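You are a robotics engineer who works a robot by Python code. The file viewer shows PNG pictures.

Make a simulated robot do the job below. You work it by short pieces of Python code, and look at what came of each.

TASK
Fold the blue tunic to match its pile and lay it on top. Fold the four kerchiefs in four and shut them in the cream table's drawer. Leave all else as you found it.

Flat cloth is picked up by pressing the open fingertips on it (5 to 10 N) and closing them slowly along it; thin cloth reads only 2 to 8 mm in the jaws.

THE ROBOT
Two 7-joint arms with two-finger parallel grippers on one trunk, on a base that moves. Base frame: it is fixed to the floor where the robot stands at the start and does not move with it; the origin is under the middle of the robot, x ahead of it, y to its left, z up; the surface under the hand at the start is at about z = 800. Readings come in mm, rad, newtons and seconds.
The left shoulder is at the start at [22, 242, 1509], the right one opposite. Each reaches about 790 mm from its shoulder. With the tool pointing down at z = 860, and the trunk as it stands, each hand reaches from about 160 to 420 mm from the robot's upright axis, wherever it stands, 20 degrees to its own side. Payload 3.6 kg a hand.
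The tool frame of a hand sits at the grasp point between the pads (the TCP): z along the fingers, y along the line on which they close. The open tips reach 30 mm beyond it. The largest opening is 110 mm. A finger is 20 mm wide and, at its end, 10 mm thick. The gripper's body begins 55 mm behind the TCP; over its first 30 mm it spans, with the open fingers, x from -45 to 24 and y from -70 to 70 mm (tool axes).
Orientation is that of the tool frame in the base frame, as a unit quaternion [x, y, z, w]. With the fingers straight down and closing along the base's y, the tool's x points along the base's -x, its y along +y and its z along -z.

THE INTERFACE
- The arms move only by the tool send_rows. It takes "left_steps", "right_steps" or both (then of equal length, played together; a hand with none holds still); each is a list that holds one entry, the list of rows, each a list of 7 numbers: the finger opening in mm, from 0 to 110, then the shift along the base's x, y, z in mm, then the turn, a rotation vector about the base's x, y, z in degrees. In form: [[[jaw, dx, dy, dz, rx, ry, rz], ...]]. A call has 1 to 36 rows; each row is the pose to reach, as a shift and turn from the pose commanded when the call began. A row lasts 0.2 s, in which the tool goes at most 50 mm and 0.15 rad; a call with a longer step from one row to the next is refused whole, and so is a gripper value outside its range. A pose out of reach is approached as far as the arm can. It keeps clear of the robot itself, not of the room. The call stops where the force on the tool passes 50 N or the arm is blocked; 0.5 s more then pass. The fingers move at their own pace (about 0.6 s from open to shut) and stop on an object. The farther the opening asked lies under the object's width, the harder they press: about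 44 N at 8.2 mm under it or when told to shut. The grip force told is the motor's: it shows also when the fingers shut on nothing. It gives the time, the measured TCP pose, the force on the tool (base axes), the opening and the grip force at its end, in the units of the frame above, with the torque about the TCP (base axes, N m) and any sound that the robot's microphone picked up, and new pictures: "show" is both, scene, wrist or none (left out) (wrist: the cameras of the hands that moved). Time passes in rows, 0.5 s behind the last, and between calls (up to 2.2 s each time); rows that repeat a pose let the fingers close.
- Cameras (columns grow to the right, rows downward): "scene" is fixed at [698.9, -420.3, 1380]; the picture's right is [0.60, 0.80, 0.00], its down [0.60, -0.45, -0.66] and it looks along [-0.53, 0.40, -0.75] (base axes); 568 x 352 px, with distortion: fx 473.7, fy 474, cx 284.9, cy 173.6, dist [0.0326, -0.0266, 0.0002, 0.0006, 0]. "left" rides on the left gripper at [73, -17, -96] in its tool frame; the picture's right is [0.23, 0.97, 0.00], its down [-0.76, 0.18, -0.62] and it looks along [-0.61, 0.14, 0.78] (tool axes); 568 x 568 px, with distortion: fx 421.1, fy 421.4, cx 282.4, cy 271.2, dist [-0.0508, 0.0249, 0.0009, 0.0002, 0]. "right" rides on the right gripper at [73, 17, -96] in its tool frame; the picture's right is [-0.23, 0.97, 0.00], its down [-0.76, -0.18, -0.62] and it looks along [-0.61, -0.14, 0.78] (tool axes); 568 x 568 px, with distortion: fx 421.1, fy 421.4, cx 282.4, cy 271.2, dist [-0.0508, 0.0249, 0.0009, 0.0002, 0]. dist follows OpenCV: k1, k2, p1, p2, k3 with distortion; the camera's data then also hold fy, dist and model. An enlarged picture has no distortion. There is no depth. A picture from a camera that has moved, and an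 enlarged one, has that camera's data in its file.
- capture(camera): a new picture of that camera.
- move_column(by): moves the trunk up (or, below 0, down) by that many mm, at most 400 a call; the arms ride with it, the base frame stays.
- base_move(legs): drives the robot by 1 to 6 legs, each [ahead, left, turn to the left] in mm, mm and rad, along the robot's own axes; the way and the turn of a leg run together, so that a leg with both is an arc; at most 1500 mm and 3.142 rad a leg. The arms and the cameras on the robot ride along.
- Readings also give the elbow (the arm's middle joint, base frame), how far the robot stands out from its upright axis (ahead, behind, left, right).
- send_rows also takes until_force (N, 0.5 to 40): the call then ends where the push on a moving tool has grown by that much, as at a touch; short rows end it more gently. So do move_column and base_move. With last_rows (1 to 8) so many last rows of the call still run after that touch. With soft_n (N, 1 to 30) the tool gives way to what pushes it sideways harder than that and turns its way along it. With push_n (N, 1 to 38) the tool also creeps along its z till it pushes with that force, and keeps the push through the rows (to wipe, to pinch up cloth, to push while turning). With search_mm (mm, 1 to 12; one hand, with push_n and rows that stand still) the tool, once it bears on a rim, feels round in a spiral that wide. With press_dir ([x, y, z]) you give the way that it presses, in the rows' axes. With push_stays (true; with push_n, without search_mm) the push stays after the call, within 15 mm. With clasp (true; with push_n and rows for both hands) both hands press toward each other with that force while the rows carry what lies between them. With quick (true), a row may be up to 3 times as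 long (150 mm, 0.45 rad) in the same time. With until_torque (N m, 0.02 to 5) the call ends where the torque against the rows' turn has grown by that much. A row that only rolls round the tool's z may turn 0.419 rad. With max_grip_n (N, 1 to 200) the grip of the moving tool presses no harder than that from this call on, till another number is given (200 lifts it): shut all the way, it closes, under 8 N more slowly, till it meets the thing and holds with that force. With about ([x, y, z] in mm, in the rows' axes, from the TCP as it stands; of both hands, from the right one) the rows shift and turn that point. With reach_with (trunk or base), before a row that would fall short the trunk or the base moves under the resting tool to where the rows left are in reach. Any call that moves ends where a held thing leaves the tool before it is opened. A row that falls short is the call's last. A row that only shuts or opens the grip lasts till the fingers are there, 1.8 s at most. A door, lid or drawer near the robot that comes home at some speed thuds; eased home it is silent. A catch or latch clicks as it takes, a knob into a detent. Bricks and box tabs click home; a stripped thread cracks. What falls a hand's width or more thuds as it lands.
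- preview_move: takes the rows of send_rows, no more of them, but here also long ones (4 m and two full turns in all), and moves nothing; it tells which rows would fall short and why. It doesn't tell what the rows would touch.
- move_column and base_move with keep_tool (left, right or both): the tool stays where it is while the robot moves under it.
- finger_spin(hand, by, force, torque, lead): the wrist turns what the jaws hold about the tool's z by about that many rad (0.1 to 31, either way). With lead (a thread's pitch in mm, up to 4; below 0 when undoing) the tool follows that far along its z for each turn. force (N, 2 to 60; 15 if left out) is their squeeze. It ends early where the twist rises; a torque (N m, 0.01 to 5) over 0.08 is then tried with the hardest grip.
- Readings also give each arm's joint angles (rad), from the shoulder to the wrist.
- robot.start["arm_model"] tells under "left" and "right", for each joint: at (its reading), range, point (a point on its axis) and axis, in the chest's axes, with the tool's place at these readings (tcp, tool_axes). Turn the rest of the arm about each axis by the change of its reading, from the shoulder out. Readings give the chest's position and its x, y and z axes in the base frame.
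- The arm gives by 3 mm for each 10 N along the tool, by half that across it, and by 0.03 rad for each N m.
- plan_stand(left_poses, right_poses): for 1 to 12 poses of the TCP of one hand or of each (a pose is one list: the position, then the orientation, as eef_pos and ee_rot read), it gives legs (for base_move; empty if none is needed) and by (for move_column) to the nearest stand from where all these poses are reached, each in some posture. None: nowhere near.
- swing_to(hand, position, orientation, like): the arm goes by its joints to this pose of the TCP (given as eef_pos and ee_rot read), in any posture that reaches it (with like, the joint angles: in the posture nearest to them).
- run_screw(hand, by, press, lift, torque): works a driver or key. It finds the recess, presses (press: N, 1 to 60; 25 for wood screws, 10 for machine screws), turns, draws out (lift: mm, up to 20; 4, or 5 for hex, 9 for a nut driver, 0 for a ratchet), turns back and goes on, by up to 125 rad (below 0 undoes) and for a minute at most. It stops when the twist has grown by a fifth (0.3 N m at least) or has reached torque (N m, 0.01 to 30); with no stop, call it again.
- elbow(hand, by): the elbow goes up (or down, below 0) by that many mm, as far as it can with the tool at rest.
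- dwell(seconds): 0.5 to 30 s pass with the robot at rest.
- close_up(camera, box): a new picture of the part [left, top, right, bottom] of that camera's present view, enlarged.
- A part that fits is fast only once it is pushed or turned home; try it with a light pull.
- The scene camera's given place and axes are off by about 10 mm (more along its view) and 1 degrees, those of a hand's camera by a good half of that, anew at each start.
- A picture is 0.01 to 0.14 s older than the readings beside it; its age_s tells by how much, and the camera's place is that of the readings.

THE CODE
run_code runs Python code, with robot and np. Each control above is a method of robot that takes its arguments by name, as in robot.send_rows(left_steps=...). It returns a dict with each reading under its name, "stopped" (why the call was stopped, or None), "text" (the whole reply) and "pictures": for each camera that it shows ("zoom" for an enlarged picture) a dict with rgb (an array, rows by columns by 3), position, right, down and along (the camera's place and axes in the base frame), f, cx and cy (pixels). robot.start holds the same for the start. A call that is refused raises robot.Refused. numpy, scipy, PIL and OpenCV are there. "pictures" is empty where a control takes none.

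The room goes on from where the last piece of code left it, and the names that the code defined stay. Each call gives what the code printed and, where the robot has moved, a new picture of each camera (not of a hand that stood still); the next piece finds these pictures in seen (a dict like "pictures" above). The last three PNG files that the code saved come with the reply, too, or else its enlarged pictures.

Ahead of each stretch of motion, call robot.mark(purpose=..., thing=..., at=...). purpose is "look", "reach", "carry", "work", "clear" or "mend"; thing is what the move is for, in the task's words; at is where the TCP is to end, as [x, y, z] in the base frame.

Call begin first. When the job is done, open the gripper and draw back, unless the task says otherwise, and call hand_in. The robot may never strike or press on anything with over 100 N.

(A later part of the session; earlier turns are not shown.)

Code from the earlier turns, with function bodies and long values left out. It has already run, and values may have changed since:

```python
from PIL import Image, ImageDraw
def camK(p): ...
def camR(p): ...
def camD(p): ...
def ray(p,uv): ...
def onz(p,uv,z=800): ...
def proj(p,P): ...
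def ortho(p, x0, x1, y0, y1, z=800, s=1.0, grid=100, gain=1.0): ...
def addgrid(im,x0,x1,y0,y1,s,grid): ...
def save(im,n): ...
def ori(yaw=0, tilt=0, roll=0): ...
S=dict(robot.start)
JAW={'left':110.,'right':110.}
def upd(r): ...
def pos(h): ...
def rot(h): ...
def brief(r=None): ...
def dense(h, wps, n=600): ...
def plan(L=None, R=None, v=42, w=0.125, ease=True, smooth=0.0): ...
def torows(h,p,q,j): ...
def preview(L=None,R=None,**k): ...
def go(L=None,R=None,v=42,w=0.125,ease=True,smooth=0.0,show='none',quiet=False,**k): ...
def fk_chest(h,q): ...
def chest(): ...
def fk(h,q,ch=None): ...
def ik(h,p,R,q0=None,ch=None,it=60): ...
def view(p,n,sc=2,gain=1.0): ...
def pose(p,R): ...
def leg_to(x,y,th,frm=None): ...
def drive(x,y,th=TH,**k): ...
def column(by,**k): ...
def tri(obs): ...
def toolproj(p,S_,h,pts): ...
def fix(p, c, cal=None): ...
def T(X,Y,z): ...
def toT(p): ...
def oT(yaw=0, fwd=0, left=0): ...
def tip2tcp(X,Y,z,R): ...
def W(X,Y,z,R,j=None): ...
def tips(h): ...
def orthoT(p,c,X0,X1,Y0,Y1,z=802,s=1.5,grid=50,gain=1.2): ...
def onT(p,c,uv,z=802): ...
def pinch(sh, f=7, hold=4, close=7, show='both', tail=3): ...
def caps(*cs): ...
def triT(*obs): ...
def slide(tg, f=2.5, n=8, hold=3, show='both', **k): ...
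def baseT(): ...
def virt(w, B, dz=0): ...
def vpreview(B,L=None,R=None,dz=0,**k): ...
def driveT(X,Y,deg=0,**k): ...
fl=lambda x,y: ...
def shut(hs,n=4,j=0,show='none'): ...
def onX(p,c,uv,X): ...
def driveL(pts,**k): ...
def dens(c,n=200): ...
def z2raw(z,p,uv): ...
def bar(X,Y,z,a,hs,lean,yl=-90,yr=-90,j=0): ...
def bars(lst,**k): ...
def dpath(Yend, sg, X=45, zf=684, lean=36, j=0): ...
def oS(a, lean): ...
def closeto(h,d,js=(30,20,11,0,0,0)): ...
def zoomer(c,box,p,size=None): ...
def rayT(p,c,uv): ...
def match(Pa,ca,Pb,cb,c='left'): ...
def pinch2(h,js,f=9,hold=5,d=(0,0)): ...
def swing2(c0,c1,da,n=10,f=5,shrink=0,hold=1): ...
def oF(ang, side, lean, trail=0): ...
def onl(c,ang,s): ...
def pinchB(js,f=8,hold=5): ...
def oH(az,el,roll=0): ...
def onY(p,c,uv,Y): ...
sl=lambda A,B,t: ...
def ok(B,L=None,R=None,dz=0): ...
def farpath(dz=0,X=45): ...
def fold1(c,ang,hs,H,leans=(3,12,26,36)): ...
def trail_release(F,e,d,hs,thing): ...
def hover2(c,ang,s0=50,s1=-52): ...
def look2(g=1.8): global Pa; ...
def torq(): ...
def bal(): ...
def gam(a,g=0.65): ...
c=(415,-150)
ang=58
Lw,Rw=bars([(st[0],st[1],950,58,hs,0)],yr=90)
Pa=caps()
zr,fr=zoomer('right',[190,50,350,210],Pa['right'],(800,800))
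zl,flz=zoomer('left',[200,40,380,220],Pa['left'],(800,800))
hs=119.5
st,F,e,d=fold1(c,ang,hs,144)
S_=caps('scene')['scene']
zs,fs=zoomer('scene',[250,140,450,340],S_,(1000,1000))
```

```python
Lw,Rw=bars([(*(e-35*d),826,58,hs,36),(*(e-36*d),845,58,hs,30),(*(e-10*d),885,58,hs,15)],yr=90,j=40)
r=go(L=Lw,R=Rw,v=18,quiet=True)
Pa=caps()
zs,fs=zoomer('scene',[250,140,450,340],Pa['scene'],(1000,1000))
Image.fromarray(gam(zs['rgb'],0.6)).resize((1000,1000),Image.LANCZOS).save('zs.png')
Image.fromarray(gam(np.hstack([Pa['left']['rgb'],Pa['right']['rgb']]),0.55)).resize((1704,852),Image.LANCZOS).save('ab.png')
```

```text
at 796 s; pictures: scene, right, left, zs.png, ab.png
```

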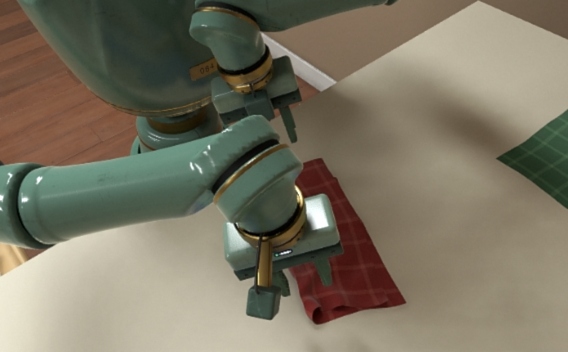

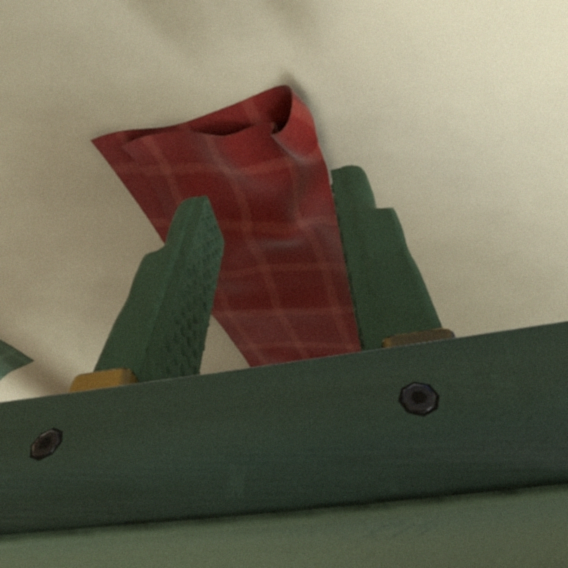

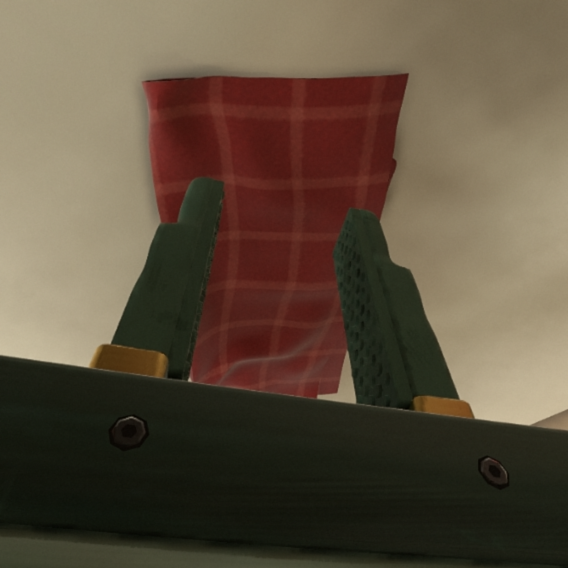

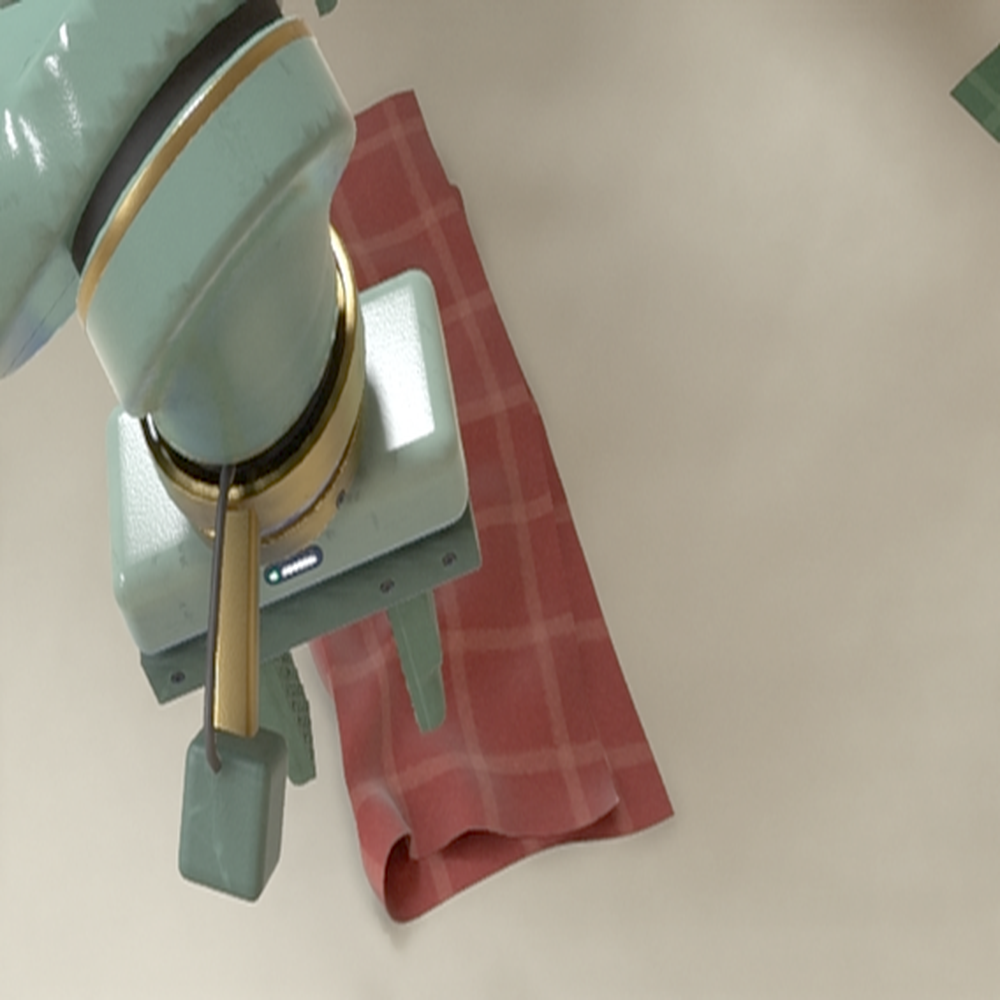

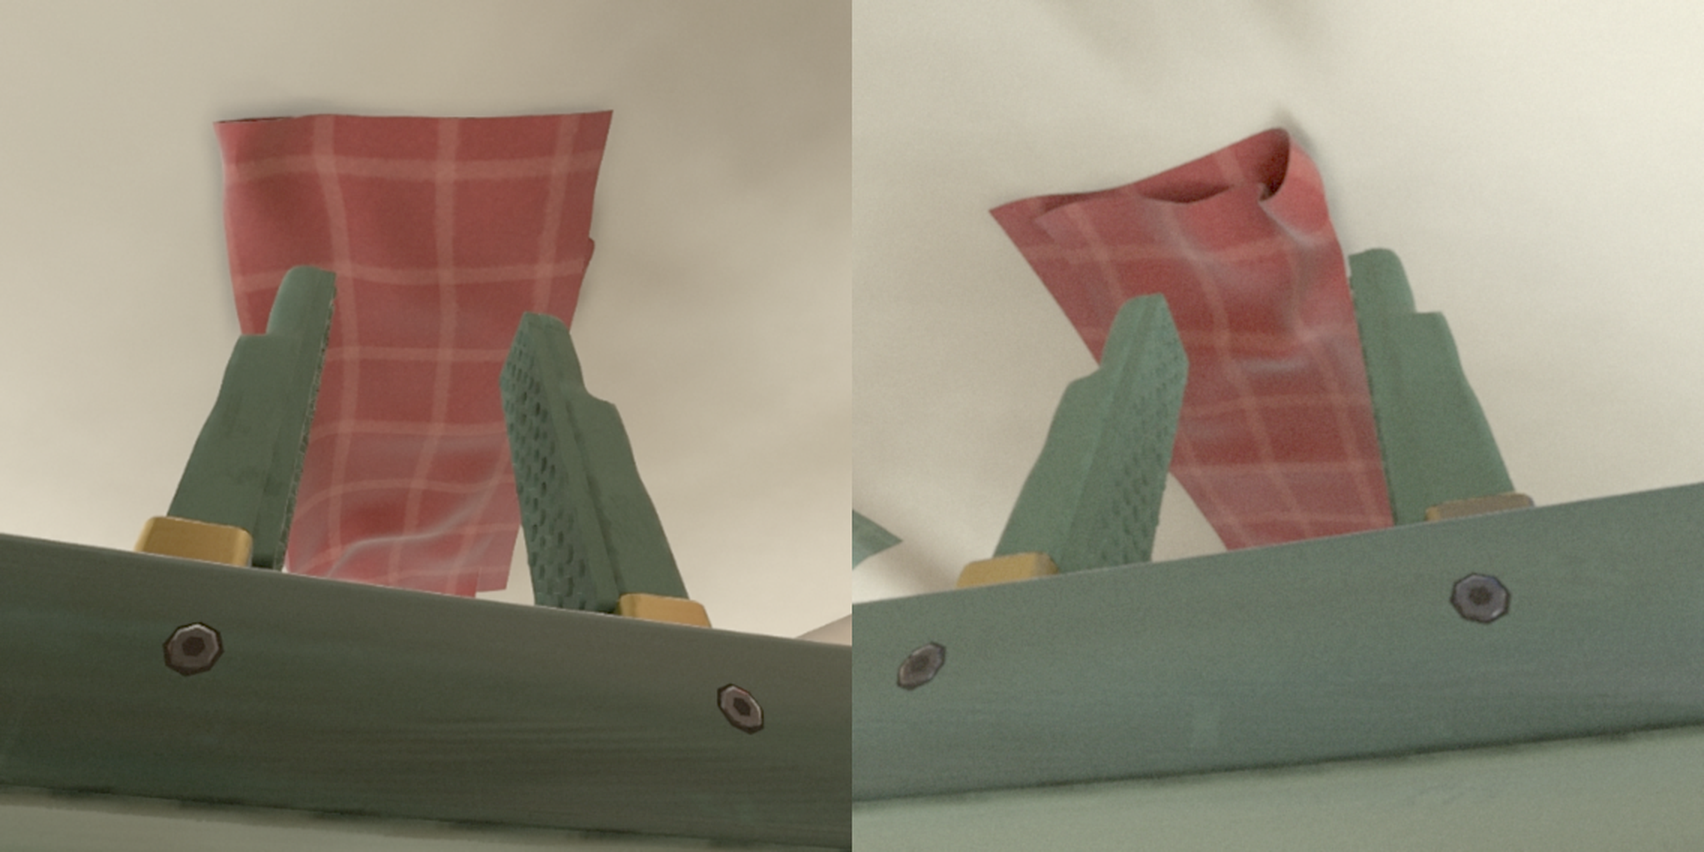

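```python
c=(398,-157);ang=66
Lw=[W(380,-115,885,oT(-85,5,-6),50),W(*onl(c,ang,48),850,oF(ang,1,16),56)]
Rw=[W(425,-245,885,oT(105,10,16),50),W(*onl(c,ang,-50),853,oF(ang,-1,22),56)]
pv=preview(L=Lw,R=Rw)
robot.mark(purpose='reach',thing='red kerchief',at=[float(x) for x in W(*onl(c,ang,-44),805,oF(ang,-1,22))[0]])
if 'every row' in pv['text']:
    r=go(L=Lw,R=Rw,smooth=1.0,quiet=True)
    Pa=caps()
    a=gam(orthoT(Pa['left'],'left',240,560,-290,0,z=804,s=2.4,grid=50,gain=1),0.55)
    b=gam(orthoT(Pa['right'],'right',240,560,-290,0,z=804,s=2.4,grid=50,gain=1),0.55)
    Image.fromarray(np.hstack([a,b])).save('o.png')
    Image.fromarray(gam(np.hstack([Pa['left']['rgb'],Pa['right']['rgb']]),0.55)).resize((1704,852),Image.LANCZOS).save('ab.png')
```

```text
15 rows: every row is in reach
at 799 s; pictures: scene, right, left, o.png, ab.png
```

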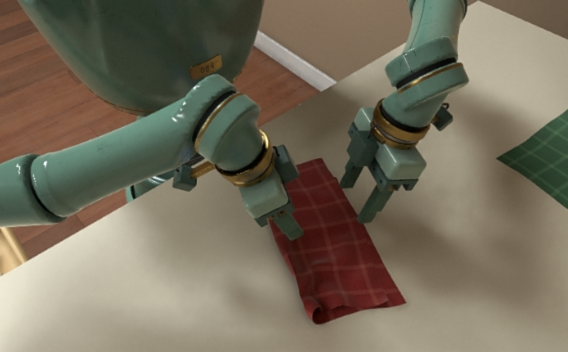

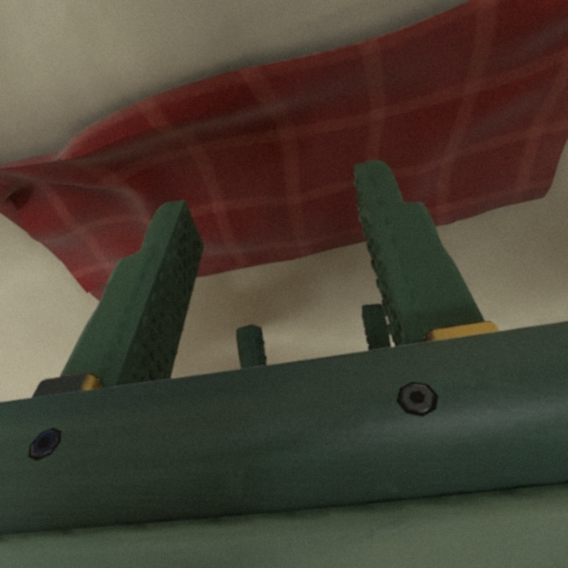

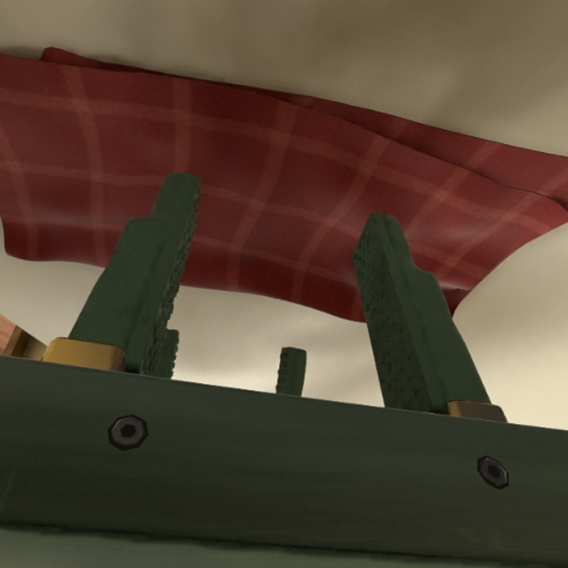

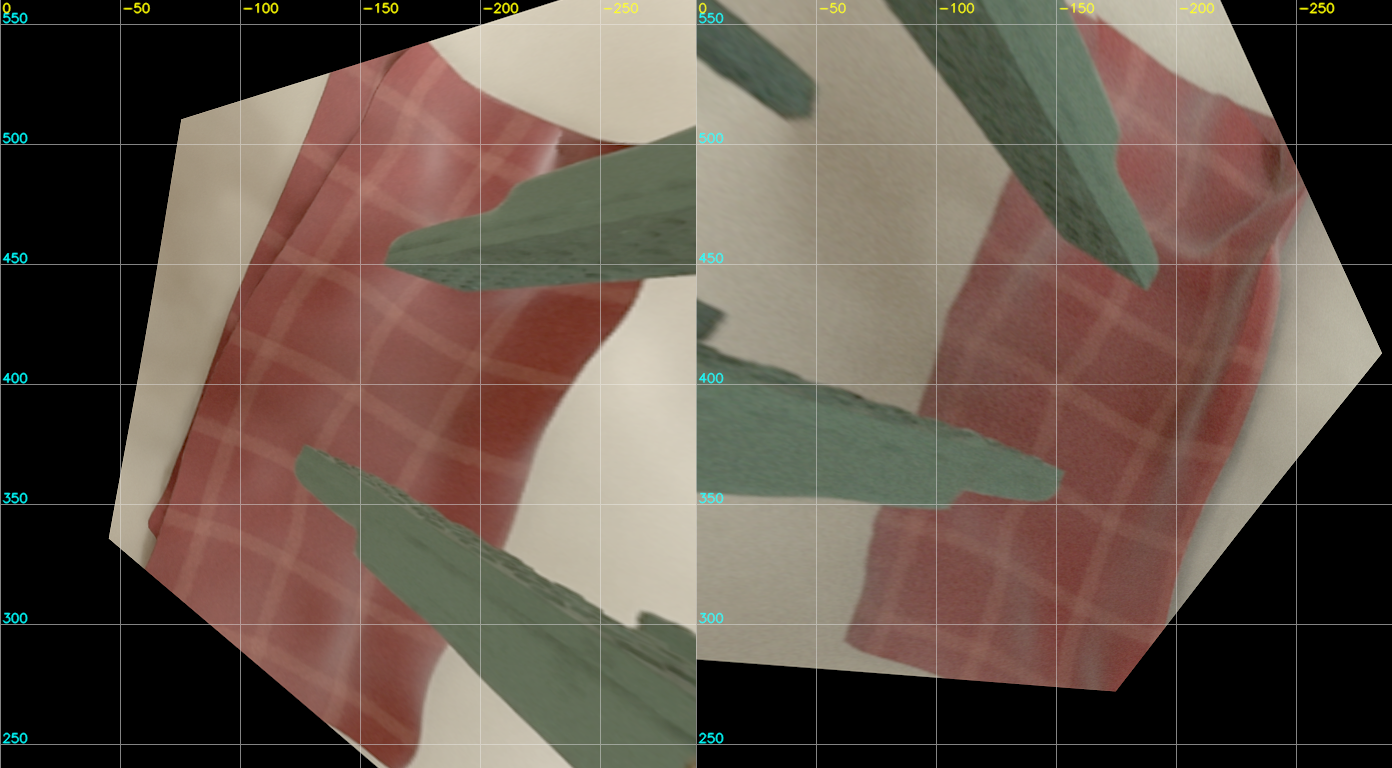

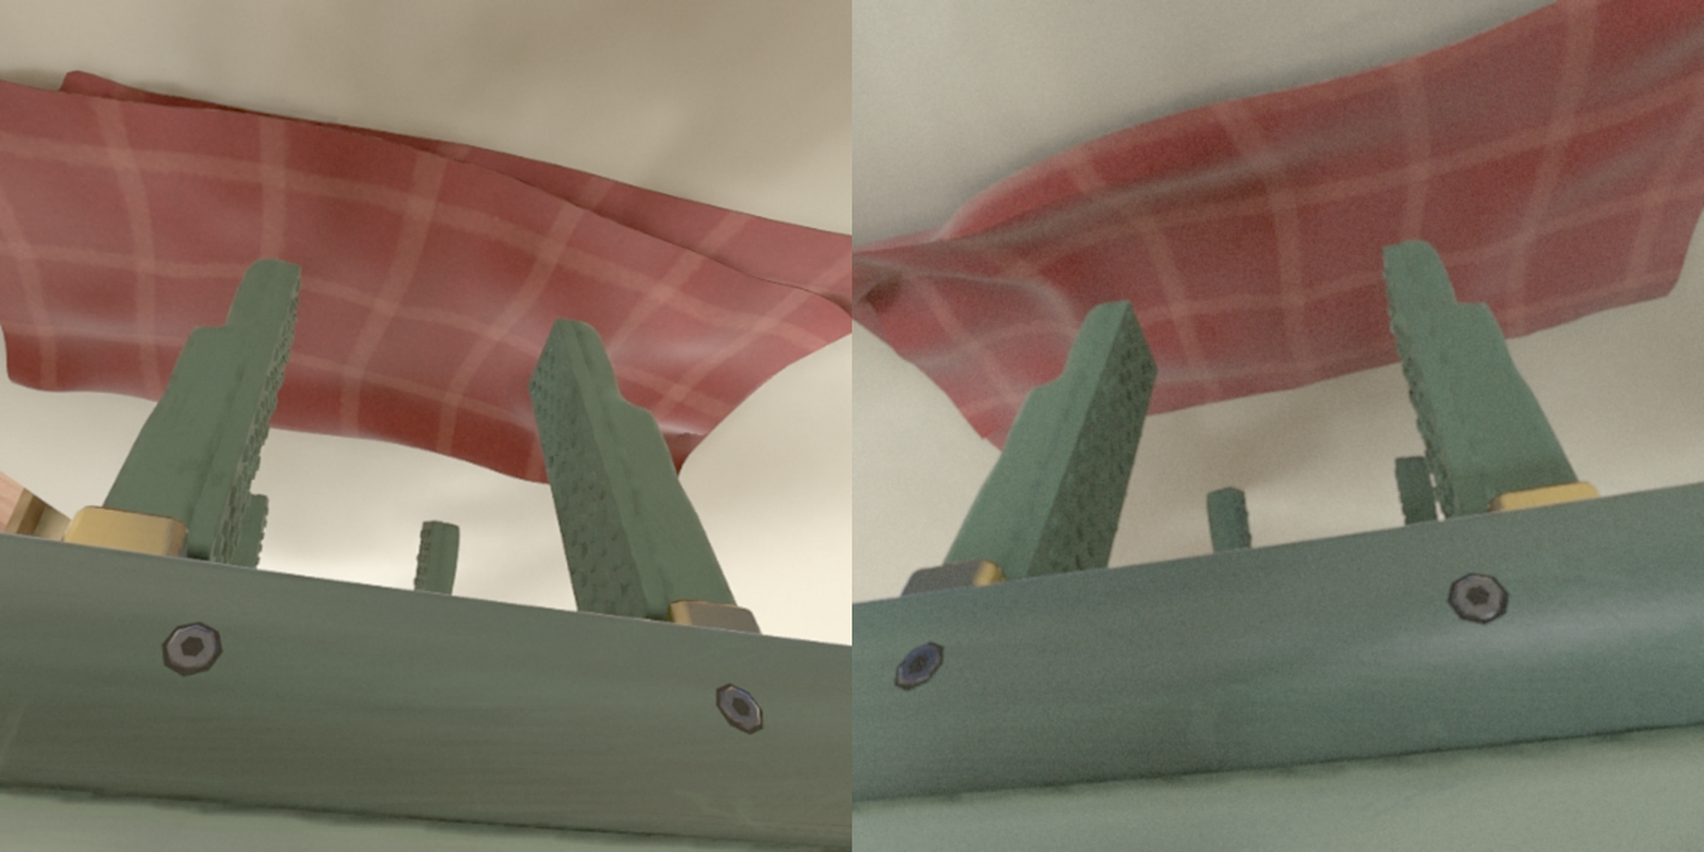

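```python
print(tips('left'), tips('right'), baseT())
```

```text
[ 417.6 -113.   850.2] [ 377.8 -202.   852.5] [ -45.1  -144.5    -0.42]
at 799 s; pictures: none, as the robot has not moved
```

```python
look2()
Image.fromarray(np.hstack([np.clip(Pa['left']['rgb']*1.6,0,255).astype(np.uint8),np.clip(Pa['right']['rgb']*1.6,0,255).astype(np.uint8)])).save('hands.png')
```

```text
at 799 s; pictures: ab.png, zs.png, hands.png
```

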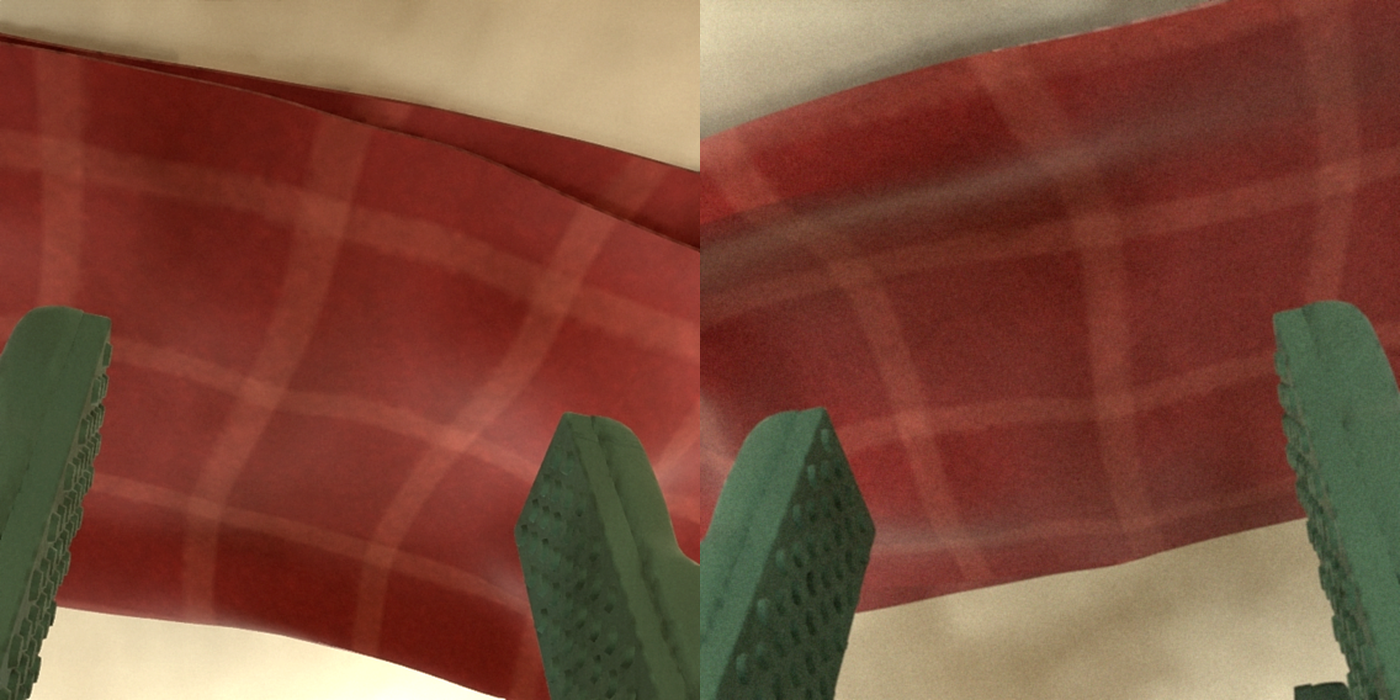

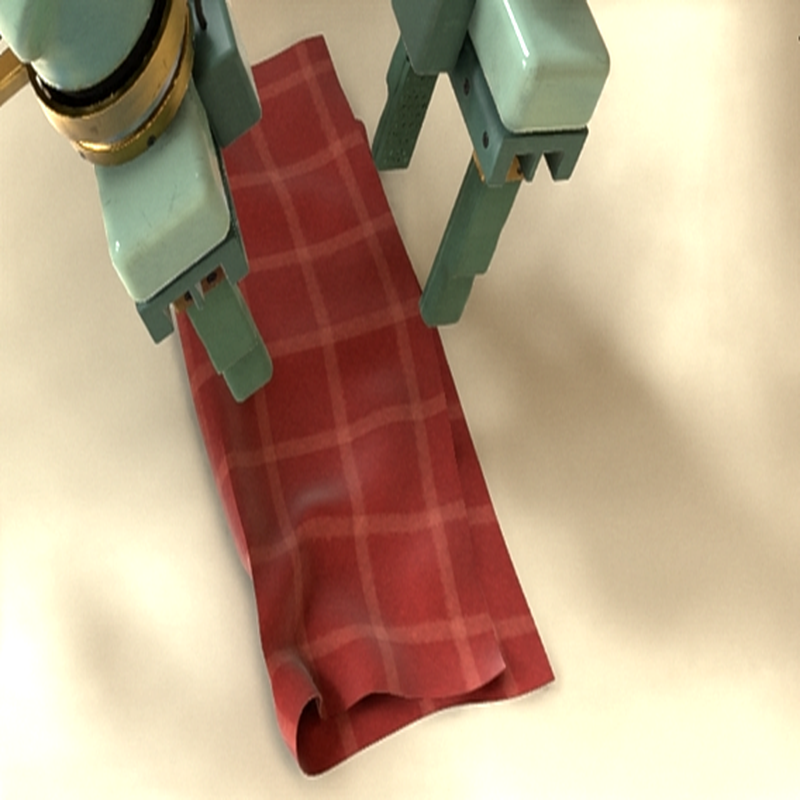

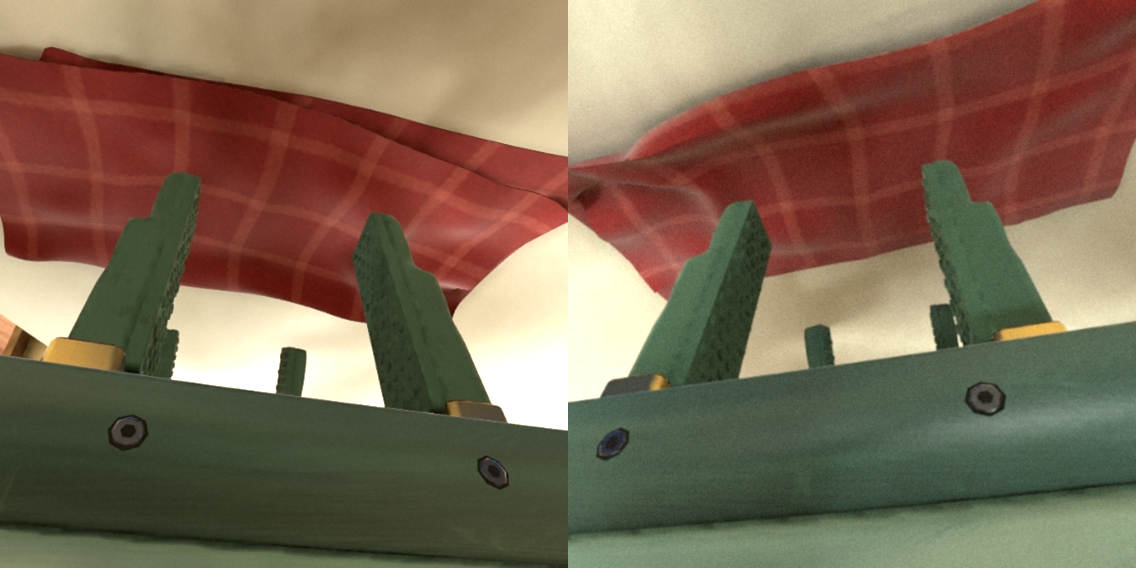

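```python
a=orthoT(Pa['left'],'left',330,490,-220,-60,z=805,s=5,grid=20,gain=1.8) if 'rgb' in Pa['left'] else None
b=orthoT(Pa['right'],'right',310,470,-270,-110,z=808,s=5,grid=20,gain=1.8)
Image.fromarray(np.hstack([a,b])).save('o.png')
c=(396,-156);ang=64
for s in(40,44,-46): print(s,onl(c,ang,s))
```

```text
40 (np.float64(413.5348458715631), np.float64(-120.04823814803332))
44 (np.float64(415.28833045871943), np.float64(-116.45306196283664))
-46 (np.float64(375.83492724770247), np.float64(-197.34452612976168))
at 799 s; pictures: o.png
```

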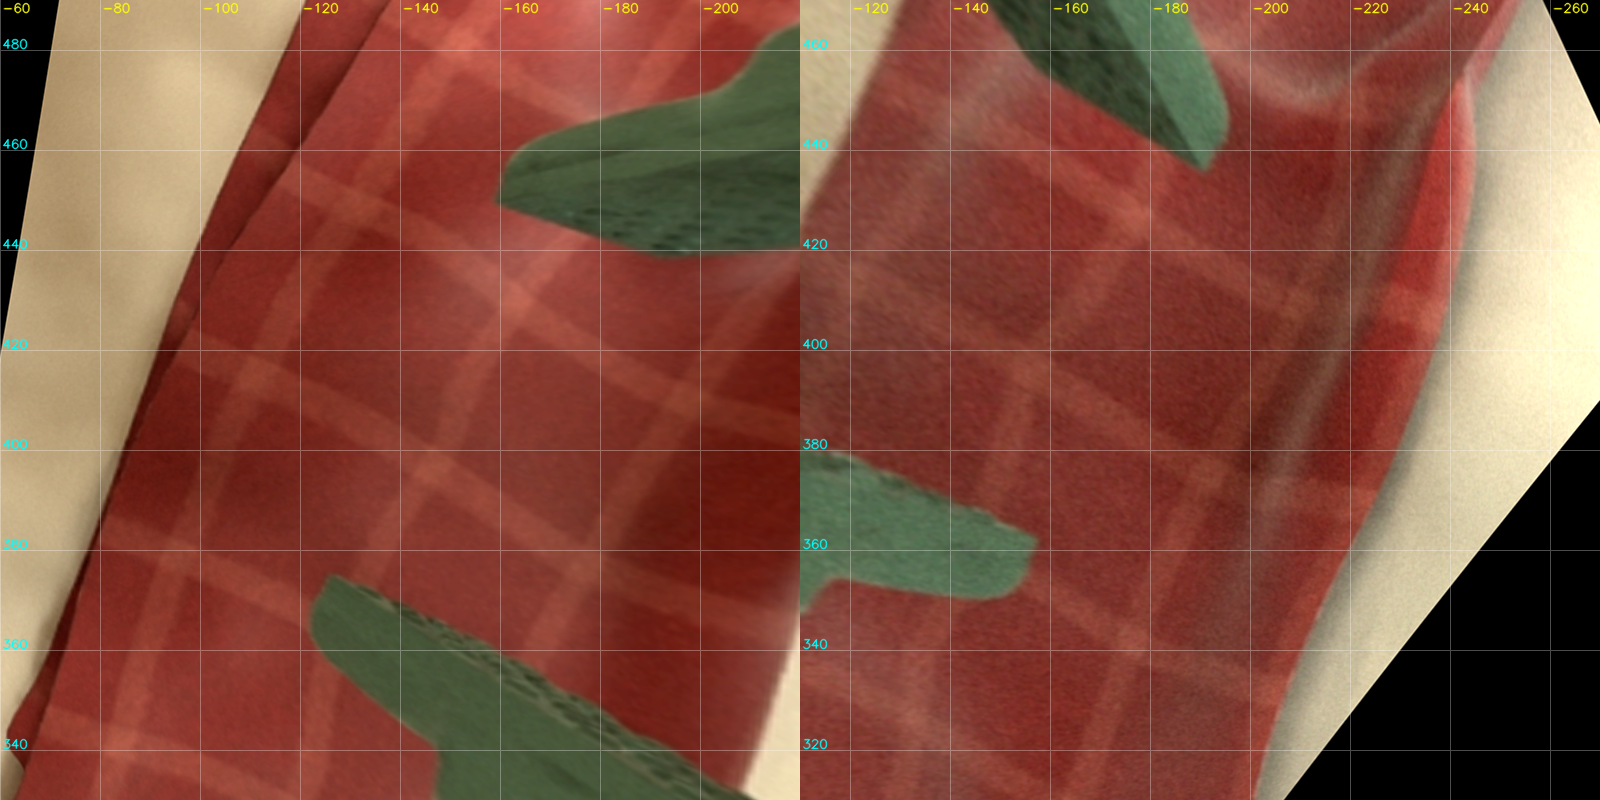

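```python
c=(396,-156);ang=64
robot.mark(purpose='reach',thing='red kerchief',at=[float(x) for x in T(*onl(c,ang,41),833)])
r=go(L=[W(*onl(c,ang,41),814,oF(ang,1,16),54)],R=[W(*onl(c,ang,-45),816,oF(ang,-1,22),54)],v=14,quiet=True)
T0={h:np.array(S[h+'_wrist_torque']) for h in('left','right')};F0={h:np.array(S[h+'_wrist_force']) for h in('left','right')}
robot.mark(purpose='work',thing='red kerchief',at=[float(x) for x in T(*onl(c,ang,41),830)])
r=pinchB([54,54],f=11,hold=5)
bal();look2()
```

```text
left 54.2 0.1 [1.5, 0.0, 10.3] [ 413.5 -120.1  805.3] None
right 54.5 0.0 [-0.8, -0.8, 10.7] [ 375.6 -196.4  806.7] None
left F [-2.   1.  -9.8] T [ 0.12  0.03 -0.01] load at y = -15.2 [ 413.5 -120.1  805.3]
right F [-3.3 -0.1 -9.8] T [ 0.03  0.01 -0.05] load at y = -3.1 [ 375.6 -196.4  806.7]
at 802 s; pictures: scene, right, left, ab.png, zs.png
```

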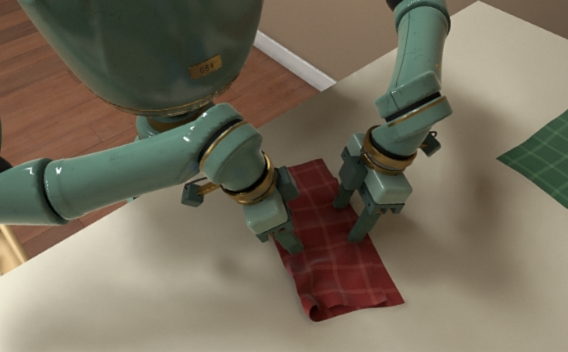

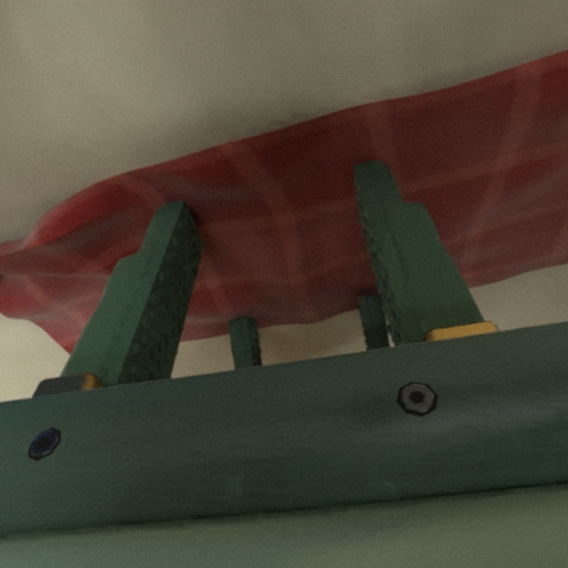

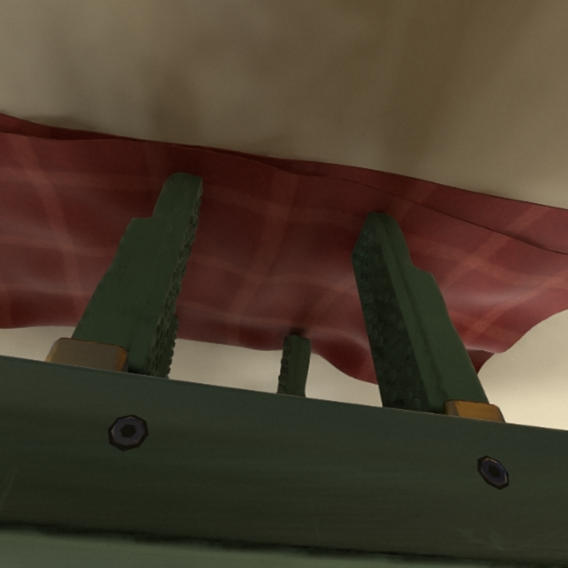

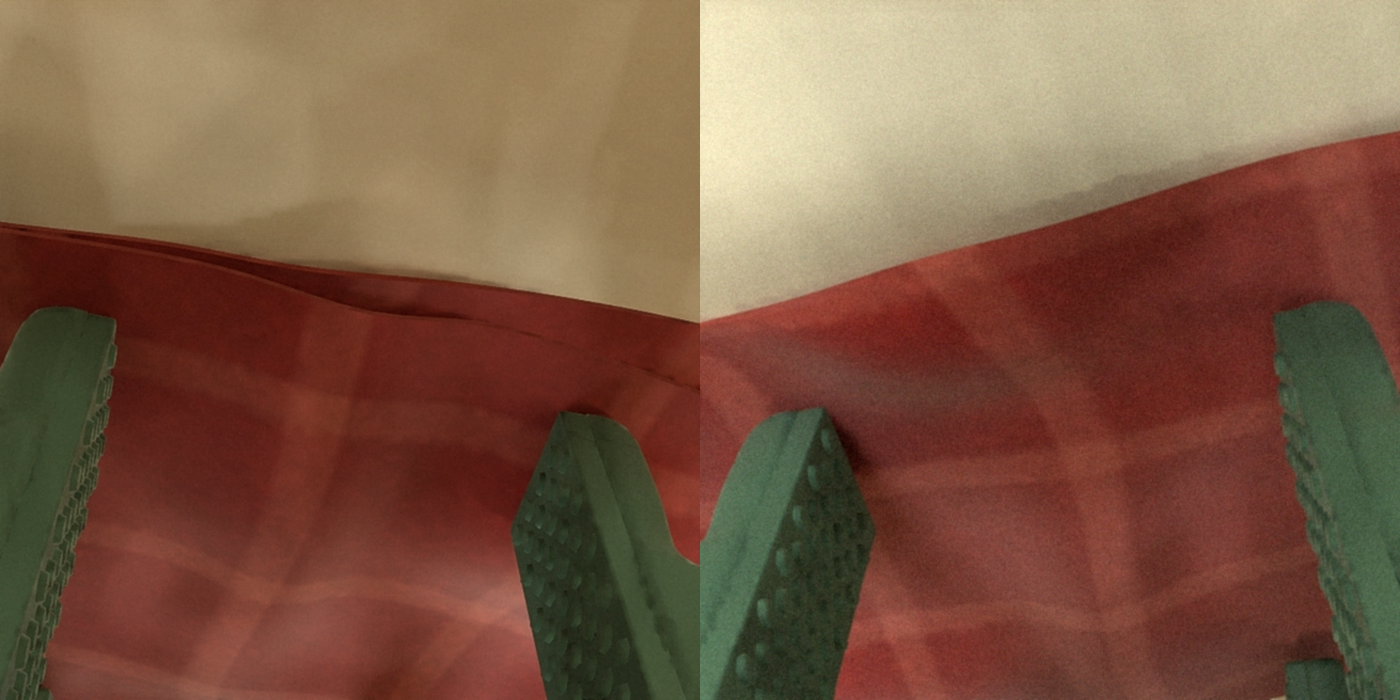

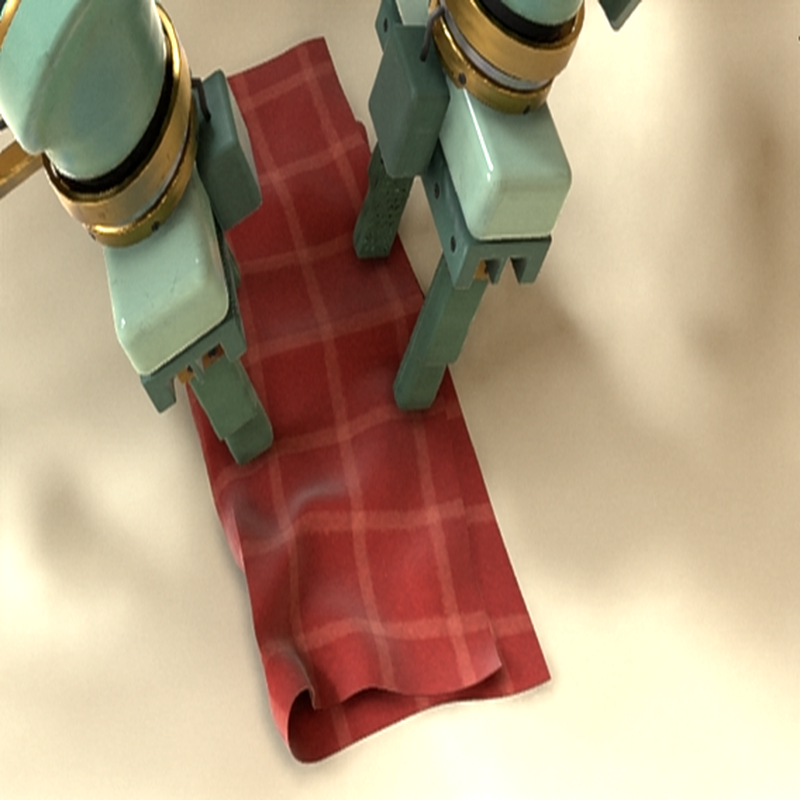

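```python
def pinchR(js,f=11,hold=1,roll={}):
    a={}
    for h in('left','right'):
        rv=rot(h).apply([roll.get(h,0.),0,0])
        a[h+'_steps']=[[[float(j),0.,0.,0.]+[float(x) for x in rv] for j in [JAW[h]]*hold+list(js)]]
    r=upd(robot.send_rows(**a,push_n=f,press_dir=[0,0,-1]))
    for h in('left','right'): JAW[h]=float(js[-1]);print(h,S[h+'_opening'],S[h+'_grasp_force'],S[h+'_wrist_force'],tips(h),r['stopped'])
    return r
r=pinchR([48,42,36,30,30],f=11,hold=2,roll={'left':0.35})
bal();look2()
```

```text
left 29.0 1.0 [-0.9, -0.7, 11.5] [ 413.  -120.3  805.2] None
right 29.6 1.1 [0.4, 0.9, 9.2] [ 375.7 -196.7  806.8] None
left F [ -3.8  -1.  -10.6] T [-0.01 -0.01  0.  ] load at y = 4.1 [ 413.  -120.3  805.2]
right F [-4.7 -0.6 -7.6] T [ 0.   -0.04 -0.  ] load at y = 2.0 [ 375.7 -196.7  806.8]
at 804 s; pictures: scene, right, left, ab.png, zs.png
```

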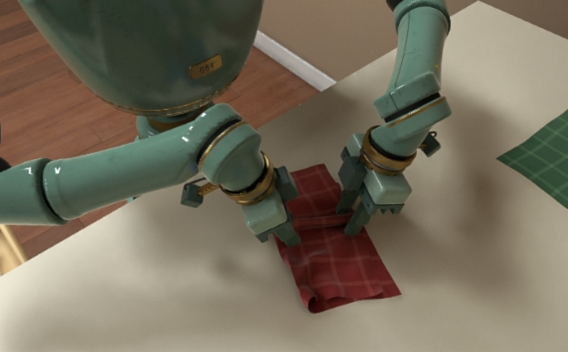

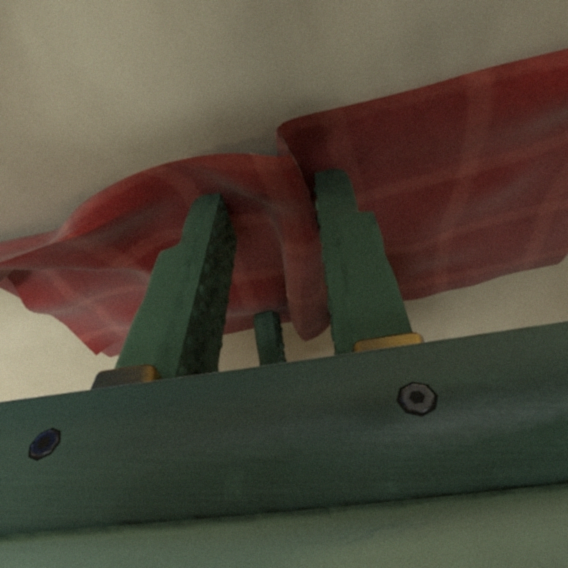

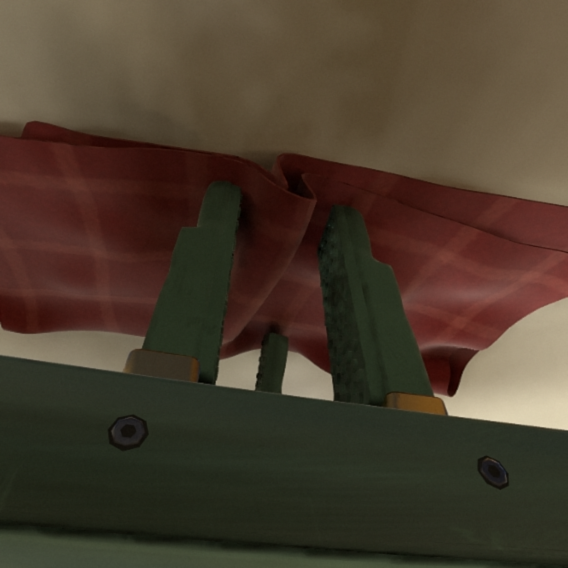

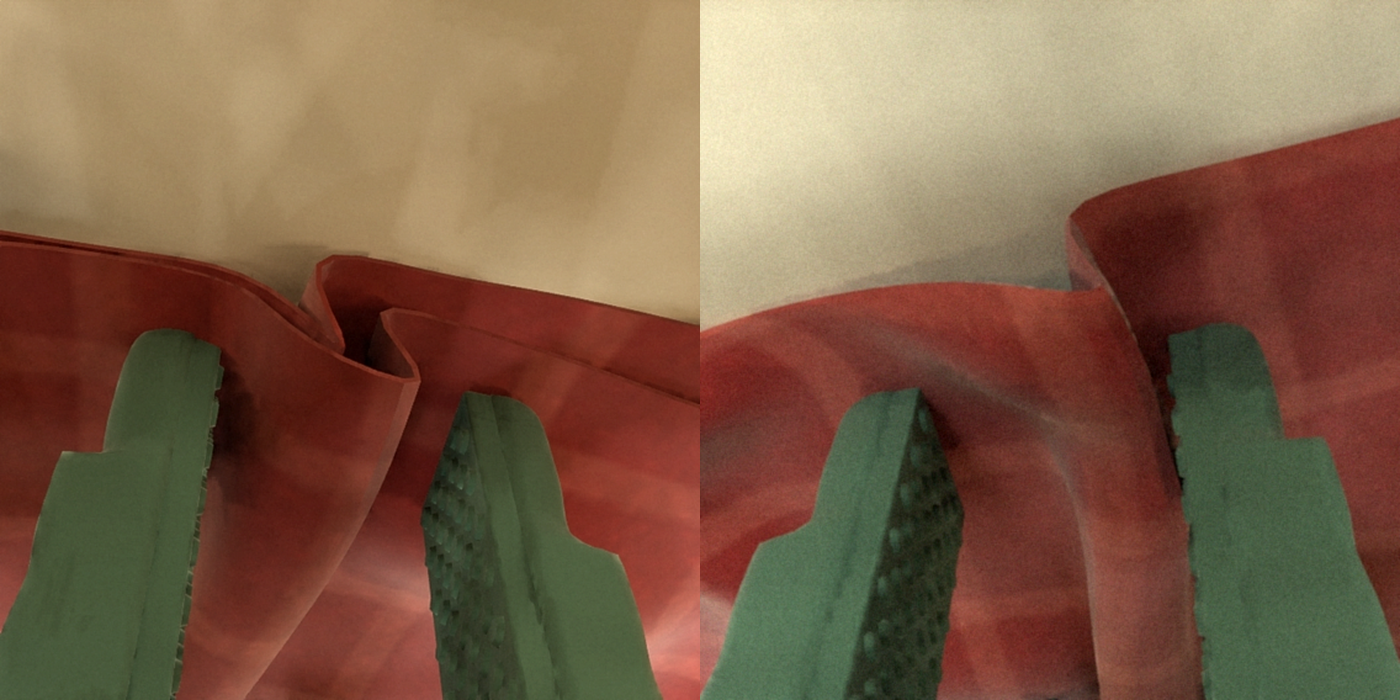

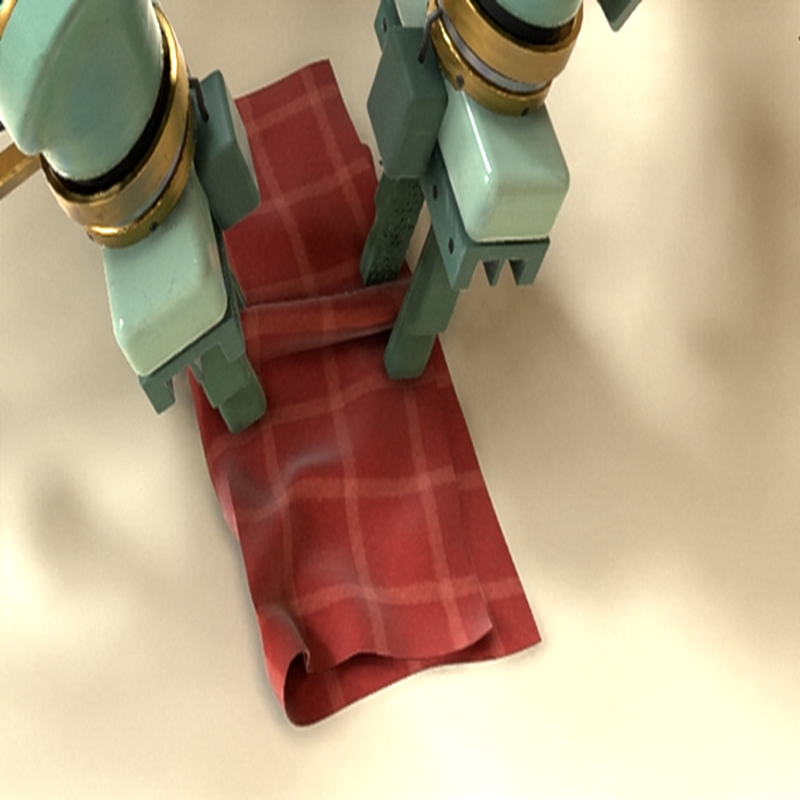

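```python
r=pinchR([24,18,12,6,0,0,0],f=11,hold=1)
bal();look2()
```

```text
left 2.6 40.4 [-2.1, -0.3, 11.6] [ 412.6 -120.8  805. ] None
right 6.4 32.2 [-0.1, 1.6, 11.6] [ 375.4 -196.3  807.2] None
left F [ -4.   -2.2 -10.6] T [ 0.07 -0.05 -0.02] load at y = -0.5 [ 412.6 -120.8  805. ]
right F [-6.   0.2 -9.6] T [-0.06  0.    0.  ] load at y = 5.4 [ 375.4 -196.3  807.2]
at 811 s; pictures: scene, right, left, ab.png, zs.png
```

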